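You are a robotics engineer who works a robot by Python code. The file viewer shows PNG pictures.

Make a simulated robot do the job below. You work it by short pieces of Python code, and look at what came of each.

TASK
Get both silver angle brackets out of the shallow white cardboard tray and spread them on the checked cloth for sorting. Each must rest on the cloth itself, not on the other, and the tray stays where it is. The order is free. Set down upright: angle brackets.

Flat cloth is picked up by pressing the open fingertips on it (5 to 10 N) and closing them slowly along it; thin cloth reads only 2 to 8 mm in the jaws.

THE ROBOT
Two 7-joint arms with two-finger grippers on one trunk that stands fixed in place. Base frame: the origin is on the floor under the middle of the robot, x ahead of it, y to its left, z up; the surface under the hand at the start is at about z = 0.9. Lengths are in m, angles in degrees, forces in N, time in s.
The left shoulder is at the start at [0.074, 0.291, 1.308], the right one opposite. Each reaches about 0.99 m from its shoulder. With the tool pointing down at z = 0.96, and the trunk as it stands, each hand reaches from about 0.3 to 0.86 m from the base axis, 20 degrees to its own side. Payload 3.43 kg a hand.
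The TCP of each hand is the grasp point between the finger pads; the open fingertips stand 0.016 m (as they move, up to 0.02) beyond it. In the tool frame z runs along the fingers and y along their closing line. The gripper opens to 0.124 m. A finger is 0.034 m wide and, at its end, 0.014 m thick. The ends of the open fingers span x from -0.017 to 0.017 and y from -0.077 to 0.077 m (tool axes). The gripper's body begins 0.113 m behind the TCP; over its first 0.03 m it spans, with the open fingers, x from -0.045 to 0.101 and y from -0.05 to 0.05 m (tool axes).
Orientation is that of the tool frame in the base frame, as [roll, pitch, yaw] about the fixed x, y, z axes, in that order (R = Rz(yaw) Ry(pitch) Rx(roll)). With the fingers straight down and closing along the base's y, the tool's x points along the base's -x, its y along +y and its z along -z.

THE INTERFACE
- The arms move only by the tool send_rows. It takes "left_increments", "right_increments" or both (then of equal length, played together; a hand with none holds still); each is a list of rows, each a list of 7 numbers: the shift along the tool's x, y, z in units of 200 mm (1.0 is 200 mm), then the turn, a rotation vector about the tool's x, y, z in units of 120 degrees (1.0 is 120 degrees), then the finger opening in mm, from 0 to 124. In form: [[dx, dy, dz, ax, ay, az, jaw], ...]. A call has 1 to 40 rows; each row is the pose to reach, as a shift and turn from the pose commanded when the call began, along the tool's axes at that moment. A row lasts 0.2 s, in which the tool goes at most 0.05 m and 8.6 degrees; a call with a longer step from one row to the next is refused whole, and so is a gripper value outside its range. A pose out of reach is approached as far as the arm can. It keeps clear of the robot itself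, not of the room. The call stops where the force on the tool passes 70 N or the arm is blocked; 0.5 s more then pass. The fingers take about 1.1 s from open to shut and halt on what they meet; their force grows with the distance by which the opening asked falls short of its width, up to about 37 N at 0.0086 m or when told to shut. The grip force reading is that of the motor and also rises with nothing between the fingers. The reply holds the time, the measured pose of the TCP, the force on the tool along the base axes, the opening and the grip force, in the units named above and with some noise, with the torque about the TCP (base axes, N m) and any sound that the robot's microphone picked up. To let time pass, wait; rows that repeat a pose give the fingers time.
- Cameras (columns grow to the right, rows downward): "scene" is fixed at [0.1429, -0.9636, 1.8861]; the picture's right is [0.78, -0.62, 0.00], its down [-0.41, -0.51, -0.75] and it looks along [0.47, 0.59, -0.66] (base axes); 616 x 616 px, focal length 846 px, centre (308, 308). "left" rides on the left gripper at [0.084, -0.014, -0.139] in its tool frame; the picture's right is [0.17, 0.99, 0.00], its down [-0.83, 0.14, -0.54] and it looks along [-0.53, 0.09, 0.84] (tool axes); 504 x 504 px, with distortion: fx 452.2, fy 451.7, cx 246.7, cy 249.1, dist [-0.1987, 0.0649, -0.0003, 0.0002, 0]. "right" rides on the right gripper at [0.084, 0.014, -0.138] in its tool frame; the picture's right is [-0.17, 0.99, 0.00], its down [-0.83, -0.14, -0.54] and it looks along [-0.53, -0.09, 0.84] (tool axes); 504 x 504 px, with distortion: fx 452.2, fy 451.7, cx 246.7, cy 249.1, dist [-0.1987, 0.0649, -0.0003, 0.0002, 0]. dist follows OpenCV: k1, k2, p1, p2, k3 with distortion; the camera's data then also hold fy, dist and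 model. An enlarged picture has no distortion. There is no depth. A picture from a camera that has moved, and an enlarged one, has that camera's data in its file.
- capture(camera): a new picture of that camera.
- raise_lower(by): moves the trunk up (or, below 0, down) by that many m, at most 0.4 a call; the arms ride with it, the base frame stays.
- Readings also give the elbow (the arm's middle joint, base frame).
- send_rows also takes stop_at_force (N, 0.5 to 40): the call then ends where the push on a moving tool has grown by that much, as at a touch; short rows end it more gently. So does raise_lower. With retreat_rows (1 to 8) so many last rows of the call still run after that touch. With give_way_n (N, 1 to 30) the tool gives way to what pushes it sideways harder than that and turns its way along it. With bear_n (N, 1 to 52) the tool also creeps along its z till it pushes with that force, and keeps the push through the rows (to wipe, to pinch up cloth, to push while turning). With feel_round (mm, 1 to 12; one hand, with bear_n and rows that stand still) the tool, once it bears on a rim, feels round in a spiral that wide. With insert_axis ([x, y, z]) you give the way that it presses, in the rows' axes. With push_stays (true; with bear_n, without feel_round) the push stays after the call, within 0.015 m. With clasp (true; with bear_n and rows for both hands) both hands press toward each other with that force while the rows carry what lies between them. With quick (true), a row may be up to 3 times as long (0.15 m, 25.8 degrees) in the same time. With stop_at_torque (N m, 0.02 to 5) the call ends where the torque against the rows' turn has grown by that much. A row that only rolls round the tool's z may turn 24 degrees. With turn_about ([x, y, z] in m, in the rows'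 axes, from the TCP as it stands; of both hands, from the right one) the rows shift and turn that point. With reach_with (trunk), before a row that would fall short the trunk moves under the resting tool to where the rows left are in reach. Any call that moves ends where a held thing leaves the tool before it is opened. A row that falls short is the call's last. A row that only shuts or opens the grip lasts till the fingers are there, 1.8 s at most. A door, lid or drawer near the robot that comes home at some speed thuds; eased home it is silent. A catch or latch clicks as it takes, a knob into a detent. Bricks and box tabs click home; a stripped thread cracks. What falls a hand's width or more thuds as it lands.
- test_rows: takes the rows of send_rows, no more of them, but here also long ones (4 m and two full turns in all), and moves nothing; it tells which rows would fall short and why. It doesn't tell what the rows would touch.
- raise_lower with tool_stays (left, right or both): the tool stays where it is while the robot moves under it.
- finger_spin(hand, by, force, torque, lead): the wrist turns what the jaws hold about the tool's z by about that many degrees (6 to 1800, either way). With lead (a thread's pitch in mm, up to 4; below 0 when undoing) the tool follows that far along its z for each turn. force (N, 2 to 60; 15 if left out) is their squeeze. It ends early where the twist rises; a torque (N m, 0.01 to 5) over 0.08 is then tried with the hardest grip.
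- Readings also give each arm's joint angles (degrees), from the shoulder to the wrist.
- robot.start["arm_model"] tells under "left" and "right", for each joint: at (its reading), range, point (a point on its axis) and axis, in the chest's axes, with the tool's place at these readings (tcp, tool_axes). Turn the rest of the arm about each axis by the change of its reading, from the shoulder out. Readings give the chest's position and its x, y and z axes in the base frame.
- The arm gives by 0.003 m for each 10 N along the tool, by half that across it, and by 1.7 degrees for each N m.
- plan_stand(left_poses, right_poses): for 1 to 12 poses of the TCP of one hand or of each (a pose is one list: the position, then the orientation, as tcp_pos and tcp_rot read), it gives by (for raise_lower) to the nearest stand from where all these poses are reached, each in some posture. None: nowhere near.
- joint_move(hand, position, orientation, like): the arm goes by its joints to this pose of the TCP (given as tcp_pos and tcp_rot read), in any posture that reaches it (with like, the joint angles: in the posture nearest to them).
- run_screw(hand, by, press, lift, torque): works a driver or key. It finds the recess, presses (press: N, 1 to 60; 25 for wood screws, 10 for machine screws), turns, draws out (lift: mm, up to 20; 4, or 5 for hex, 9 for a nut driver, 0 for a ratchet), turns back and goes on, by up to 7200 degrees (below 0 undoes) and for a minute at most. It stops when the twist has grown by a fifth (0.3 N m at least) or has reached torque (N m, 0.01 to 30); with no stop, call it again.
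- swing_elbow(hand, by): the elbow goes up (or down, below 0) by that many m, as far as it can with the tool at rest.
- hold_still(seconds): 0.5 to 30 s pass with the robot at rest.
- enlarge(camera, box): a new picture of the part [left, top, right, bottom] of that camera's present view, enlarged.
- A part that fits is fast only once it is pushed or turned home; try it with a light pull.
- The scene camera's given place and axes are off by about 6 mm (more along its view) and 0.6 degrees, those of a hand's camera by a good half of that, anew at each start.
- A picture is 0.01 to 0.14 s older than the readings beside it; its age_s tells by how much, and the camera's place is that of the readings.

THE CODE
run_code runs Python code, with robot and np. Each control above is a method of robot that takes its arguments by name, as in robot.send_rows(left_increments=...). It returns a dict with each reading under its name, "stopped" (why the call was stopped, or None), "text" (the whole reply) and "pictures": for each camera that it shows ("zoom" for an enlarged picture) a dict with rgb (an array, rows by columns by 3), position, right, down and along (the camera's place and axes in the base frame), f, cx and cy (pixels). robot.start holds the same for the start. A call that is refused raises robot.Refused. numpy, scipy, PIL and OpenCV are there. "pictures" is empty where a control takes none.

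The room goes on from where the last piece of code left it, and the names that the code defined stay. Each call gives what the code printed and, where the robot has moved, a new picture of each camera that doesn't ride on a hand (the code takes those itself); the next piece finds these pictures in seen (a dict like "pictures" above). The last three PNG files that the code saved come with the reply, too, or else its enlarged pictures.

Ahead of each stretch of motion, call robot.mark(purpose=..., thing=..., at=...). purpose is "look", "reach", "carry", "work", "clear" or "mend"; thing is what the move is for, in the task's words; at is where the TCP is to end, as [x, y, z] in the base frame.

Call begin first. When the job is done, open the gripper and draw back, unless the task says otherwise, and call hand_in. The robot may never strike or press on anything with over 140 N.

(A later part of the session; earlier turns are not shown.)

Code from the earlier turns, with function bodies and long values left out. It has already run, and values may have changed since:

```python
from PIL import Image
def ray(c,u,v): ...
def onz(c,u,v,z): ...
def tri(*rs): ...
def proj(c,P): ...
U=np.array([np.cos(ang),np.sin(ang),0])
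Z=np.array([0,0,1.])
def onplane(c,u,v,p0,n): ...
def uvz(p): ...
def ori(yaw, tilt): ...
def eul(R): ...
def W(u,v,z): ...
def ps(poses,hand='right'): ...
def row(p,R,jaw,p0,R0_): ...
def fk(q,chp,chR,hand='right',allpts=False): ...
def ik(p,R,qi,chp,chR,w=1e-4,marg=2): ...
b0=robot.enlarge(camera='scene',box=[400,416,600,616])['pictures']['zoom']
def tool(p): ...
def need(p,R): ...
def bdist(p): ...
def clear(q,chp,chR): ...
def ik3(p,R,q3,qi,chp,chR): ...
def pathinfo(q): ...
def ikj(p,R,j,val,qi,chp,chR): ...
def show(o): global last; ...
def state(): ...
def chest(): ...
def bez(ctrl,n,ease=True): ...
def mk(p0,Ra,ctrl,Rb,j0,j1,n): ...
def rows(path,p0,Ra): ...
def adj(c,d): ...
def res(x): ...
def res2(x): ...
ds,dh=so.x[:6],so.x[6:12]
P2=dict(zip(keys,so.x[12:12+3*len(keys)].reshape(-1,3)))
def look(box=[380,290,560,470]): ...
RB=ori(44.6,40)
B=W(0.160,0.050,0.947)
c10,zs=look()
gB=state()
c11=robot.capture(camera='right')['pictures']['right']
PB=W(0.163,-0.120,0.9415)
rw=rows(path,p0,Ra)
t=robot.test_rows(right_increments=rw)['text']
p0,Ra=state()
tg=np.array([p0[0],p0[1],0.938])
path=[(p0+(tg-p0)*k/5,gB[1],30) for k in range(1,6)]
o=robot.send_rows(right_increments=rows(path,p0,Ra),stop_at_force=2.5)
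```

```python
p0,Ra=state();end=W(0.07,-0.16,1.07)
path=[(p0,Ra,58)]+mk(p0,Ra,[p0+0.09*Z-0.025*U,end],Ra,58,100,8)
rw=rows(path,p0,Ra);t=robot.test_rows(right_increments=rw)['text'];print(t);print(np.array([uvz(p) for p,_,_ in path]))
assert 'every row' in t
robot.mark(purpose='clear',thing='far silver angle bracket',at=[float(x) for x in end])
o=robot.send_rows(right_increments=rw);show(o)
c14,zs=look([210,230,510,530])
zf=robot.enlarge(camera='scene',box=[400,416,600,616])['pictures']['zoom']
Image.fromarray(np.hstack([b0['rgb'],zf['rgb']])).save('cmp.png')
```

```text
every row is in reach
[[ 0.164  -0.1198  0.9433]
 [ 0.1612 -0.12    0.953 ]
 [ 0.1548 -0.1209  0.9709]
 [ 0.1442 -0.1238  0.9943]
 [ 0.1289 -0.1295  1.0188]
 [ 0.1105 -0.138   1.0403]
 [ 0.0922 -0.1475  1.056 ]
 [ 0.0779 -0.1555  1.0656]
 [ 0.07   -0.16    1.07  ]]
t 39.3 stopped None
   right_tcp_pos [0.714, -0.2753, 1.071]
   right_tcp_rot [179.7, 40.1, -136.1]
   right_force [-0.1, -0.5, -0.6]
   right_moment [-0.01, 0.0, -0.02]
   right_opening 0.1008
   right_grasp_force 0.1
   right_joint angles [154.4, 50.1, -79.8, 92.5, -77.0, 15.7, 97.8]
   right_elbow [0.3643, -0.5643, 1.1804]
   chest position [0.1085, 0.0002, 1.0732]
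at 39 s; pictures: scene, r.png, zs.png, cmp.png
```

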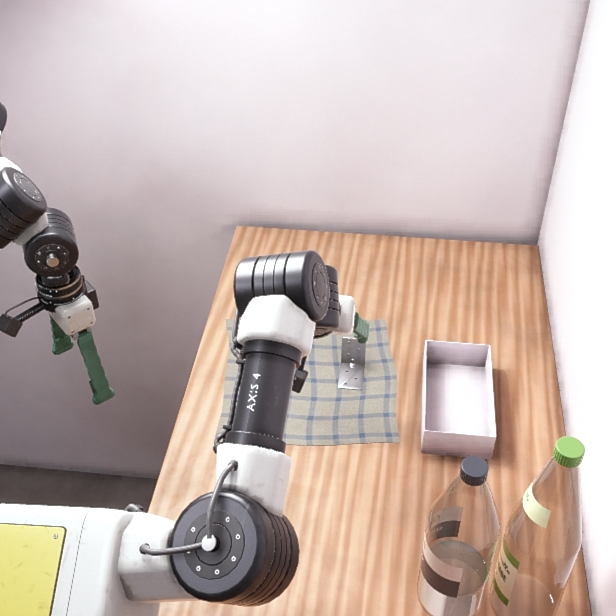

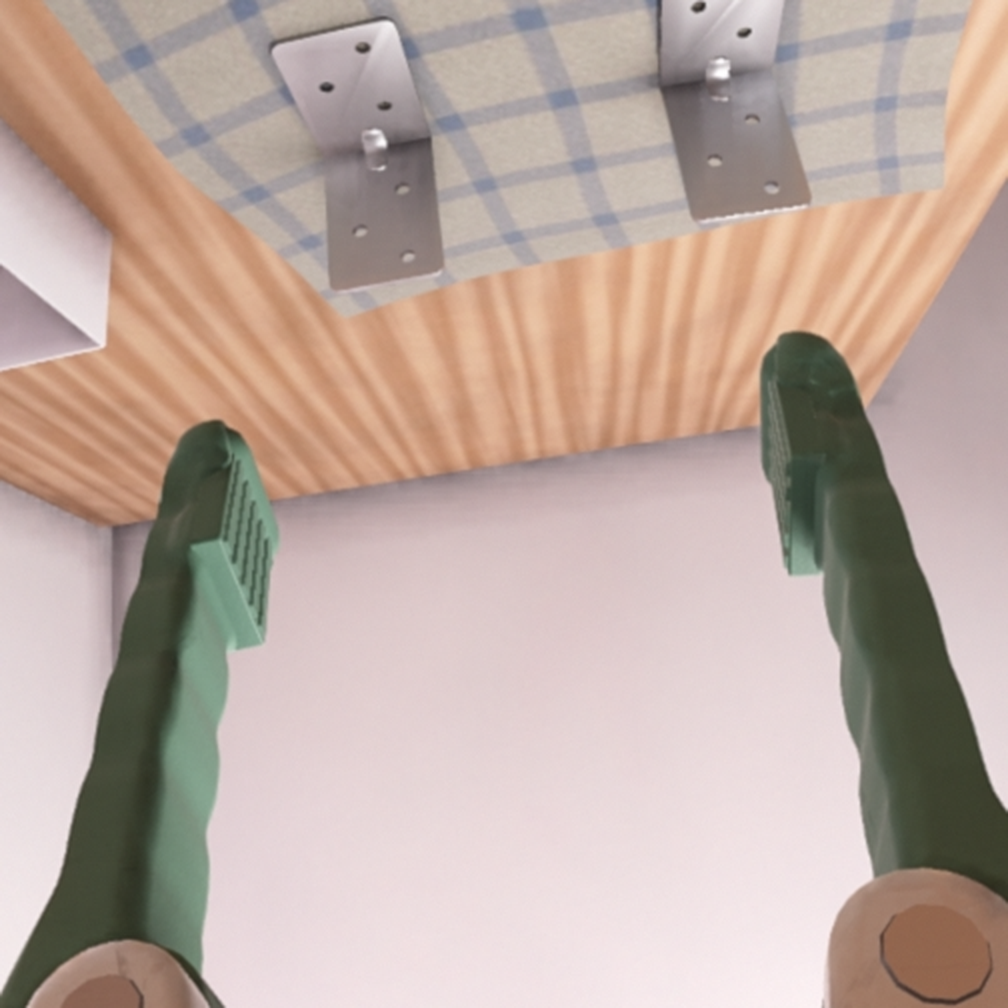

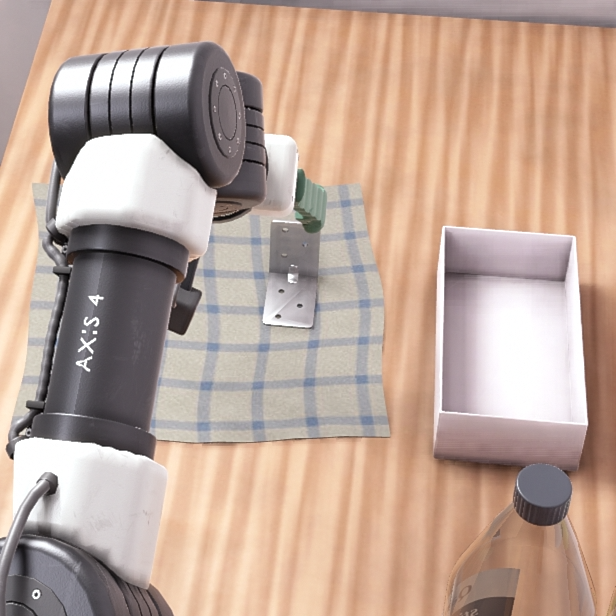

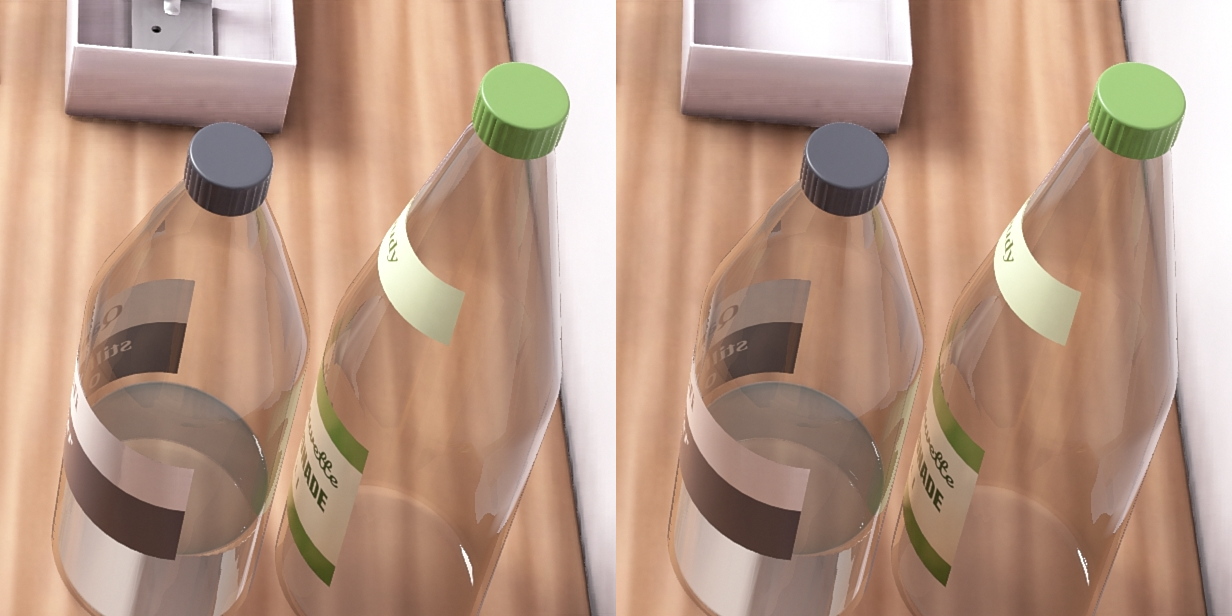

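Request:
hand_in()

```text
Handed in.
```

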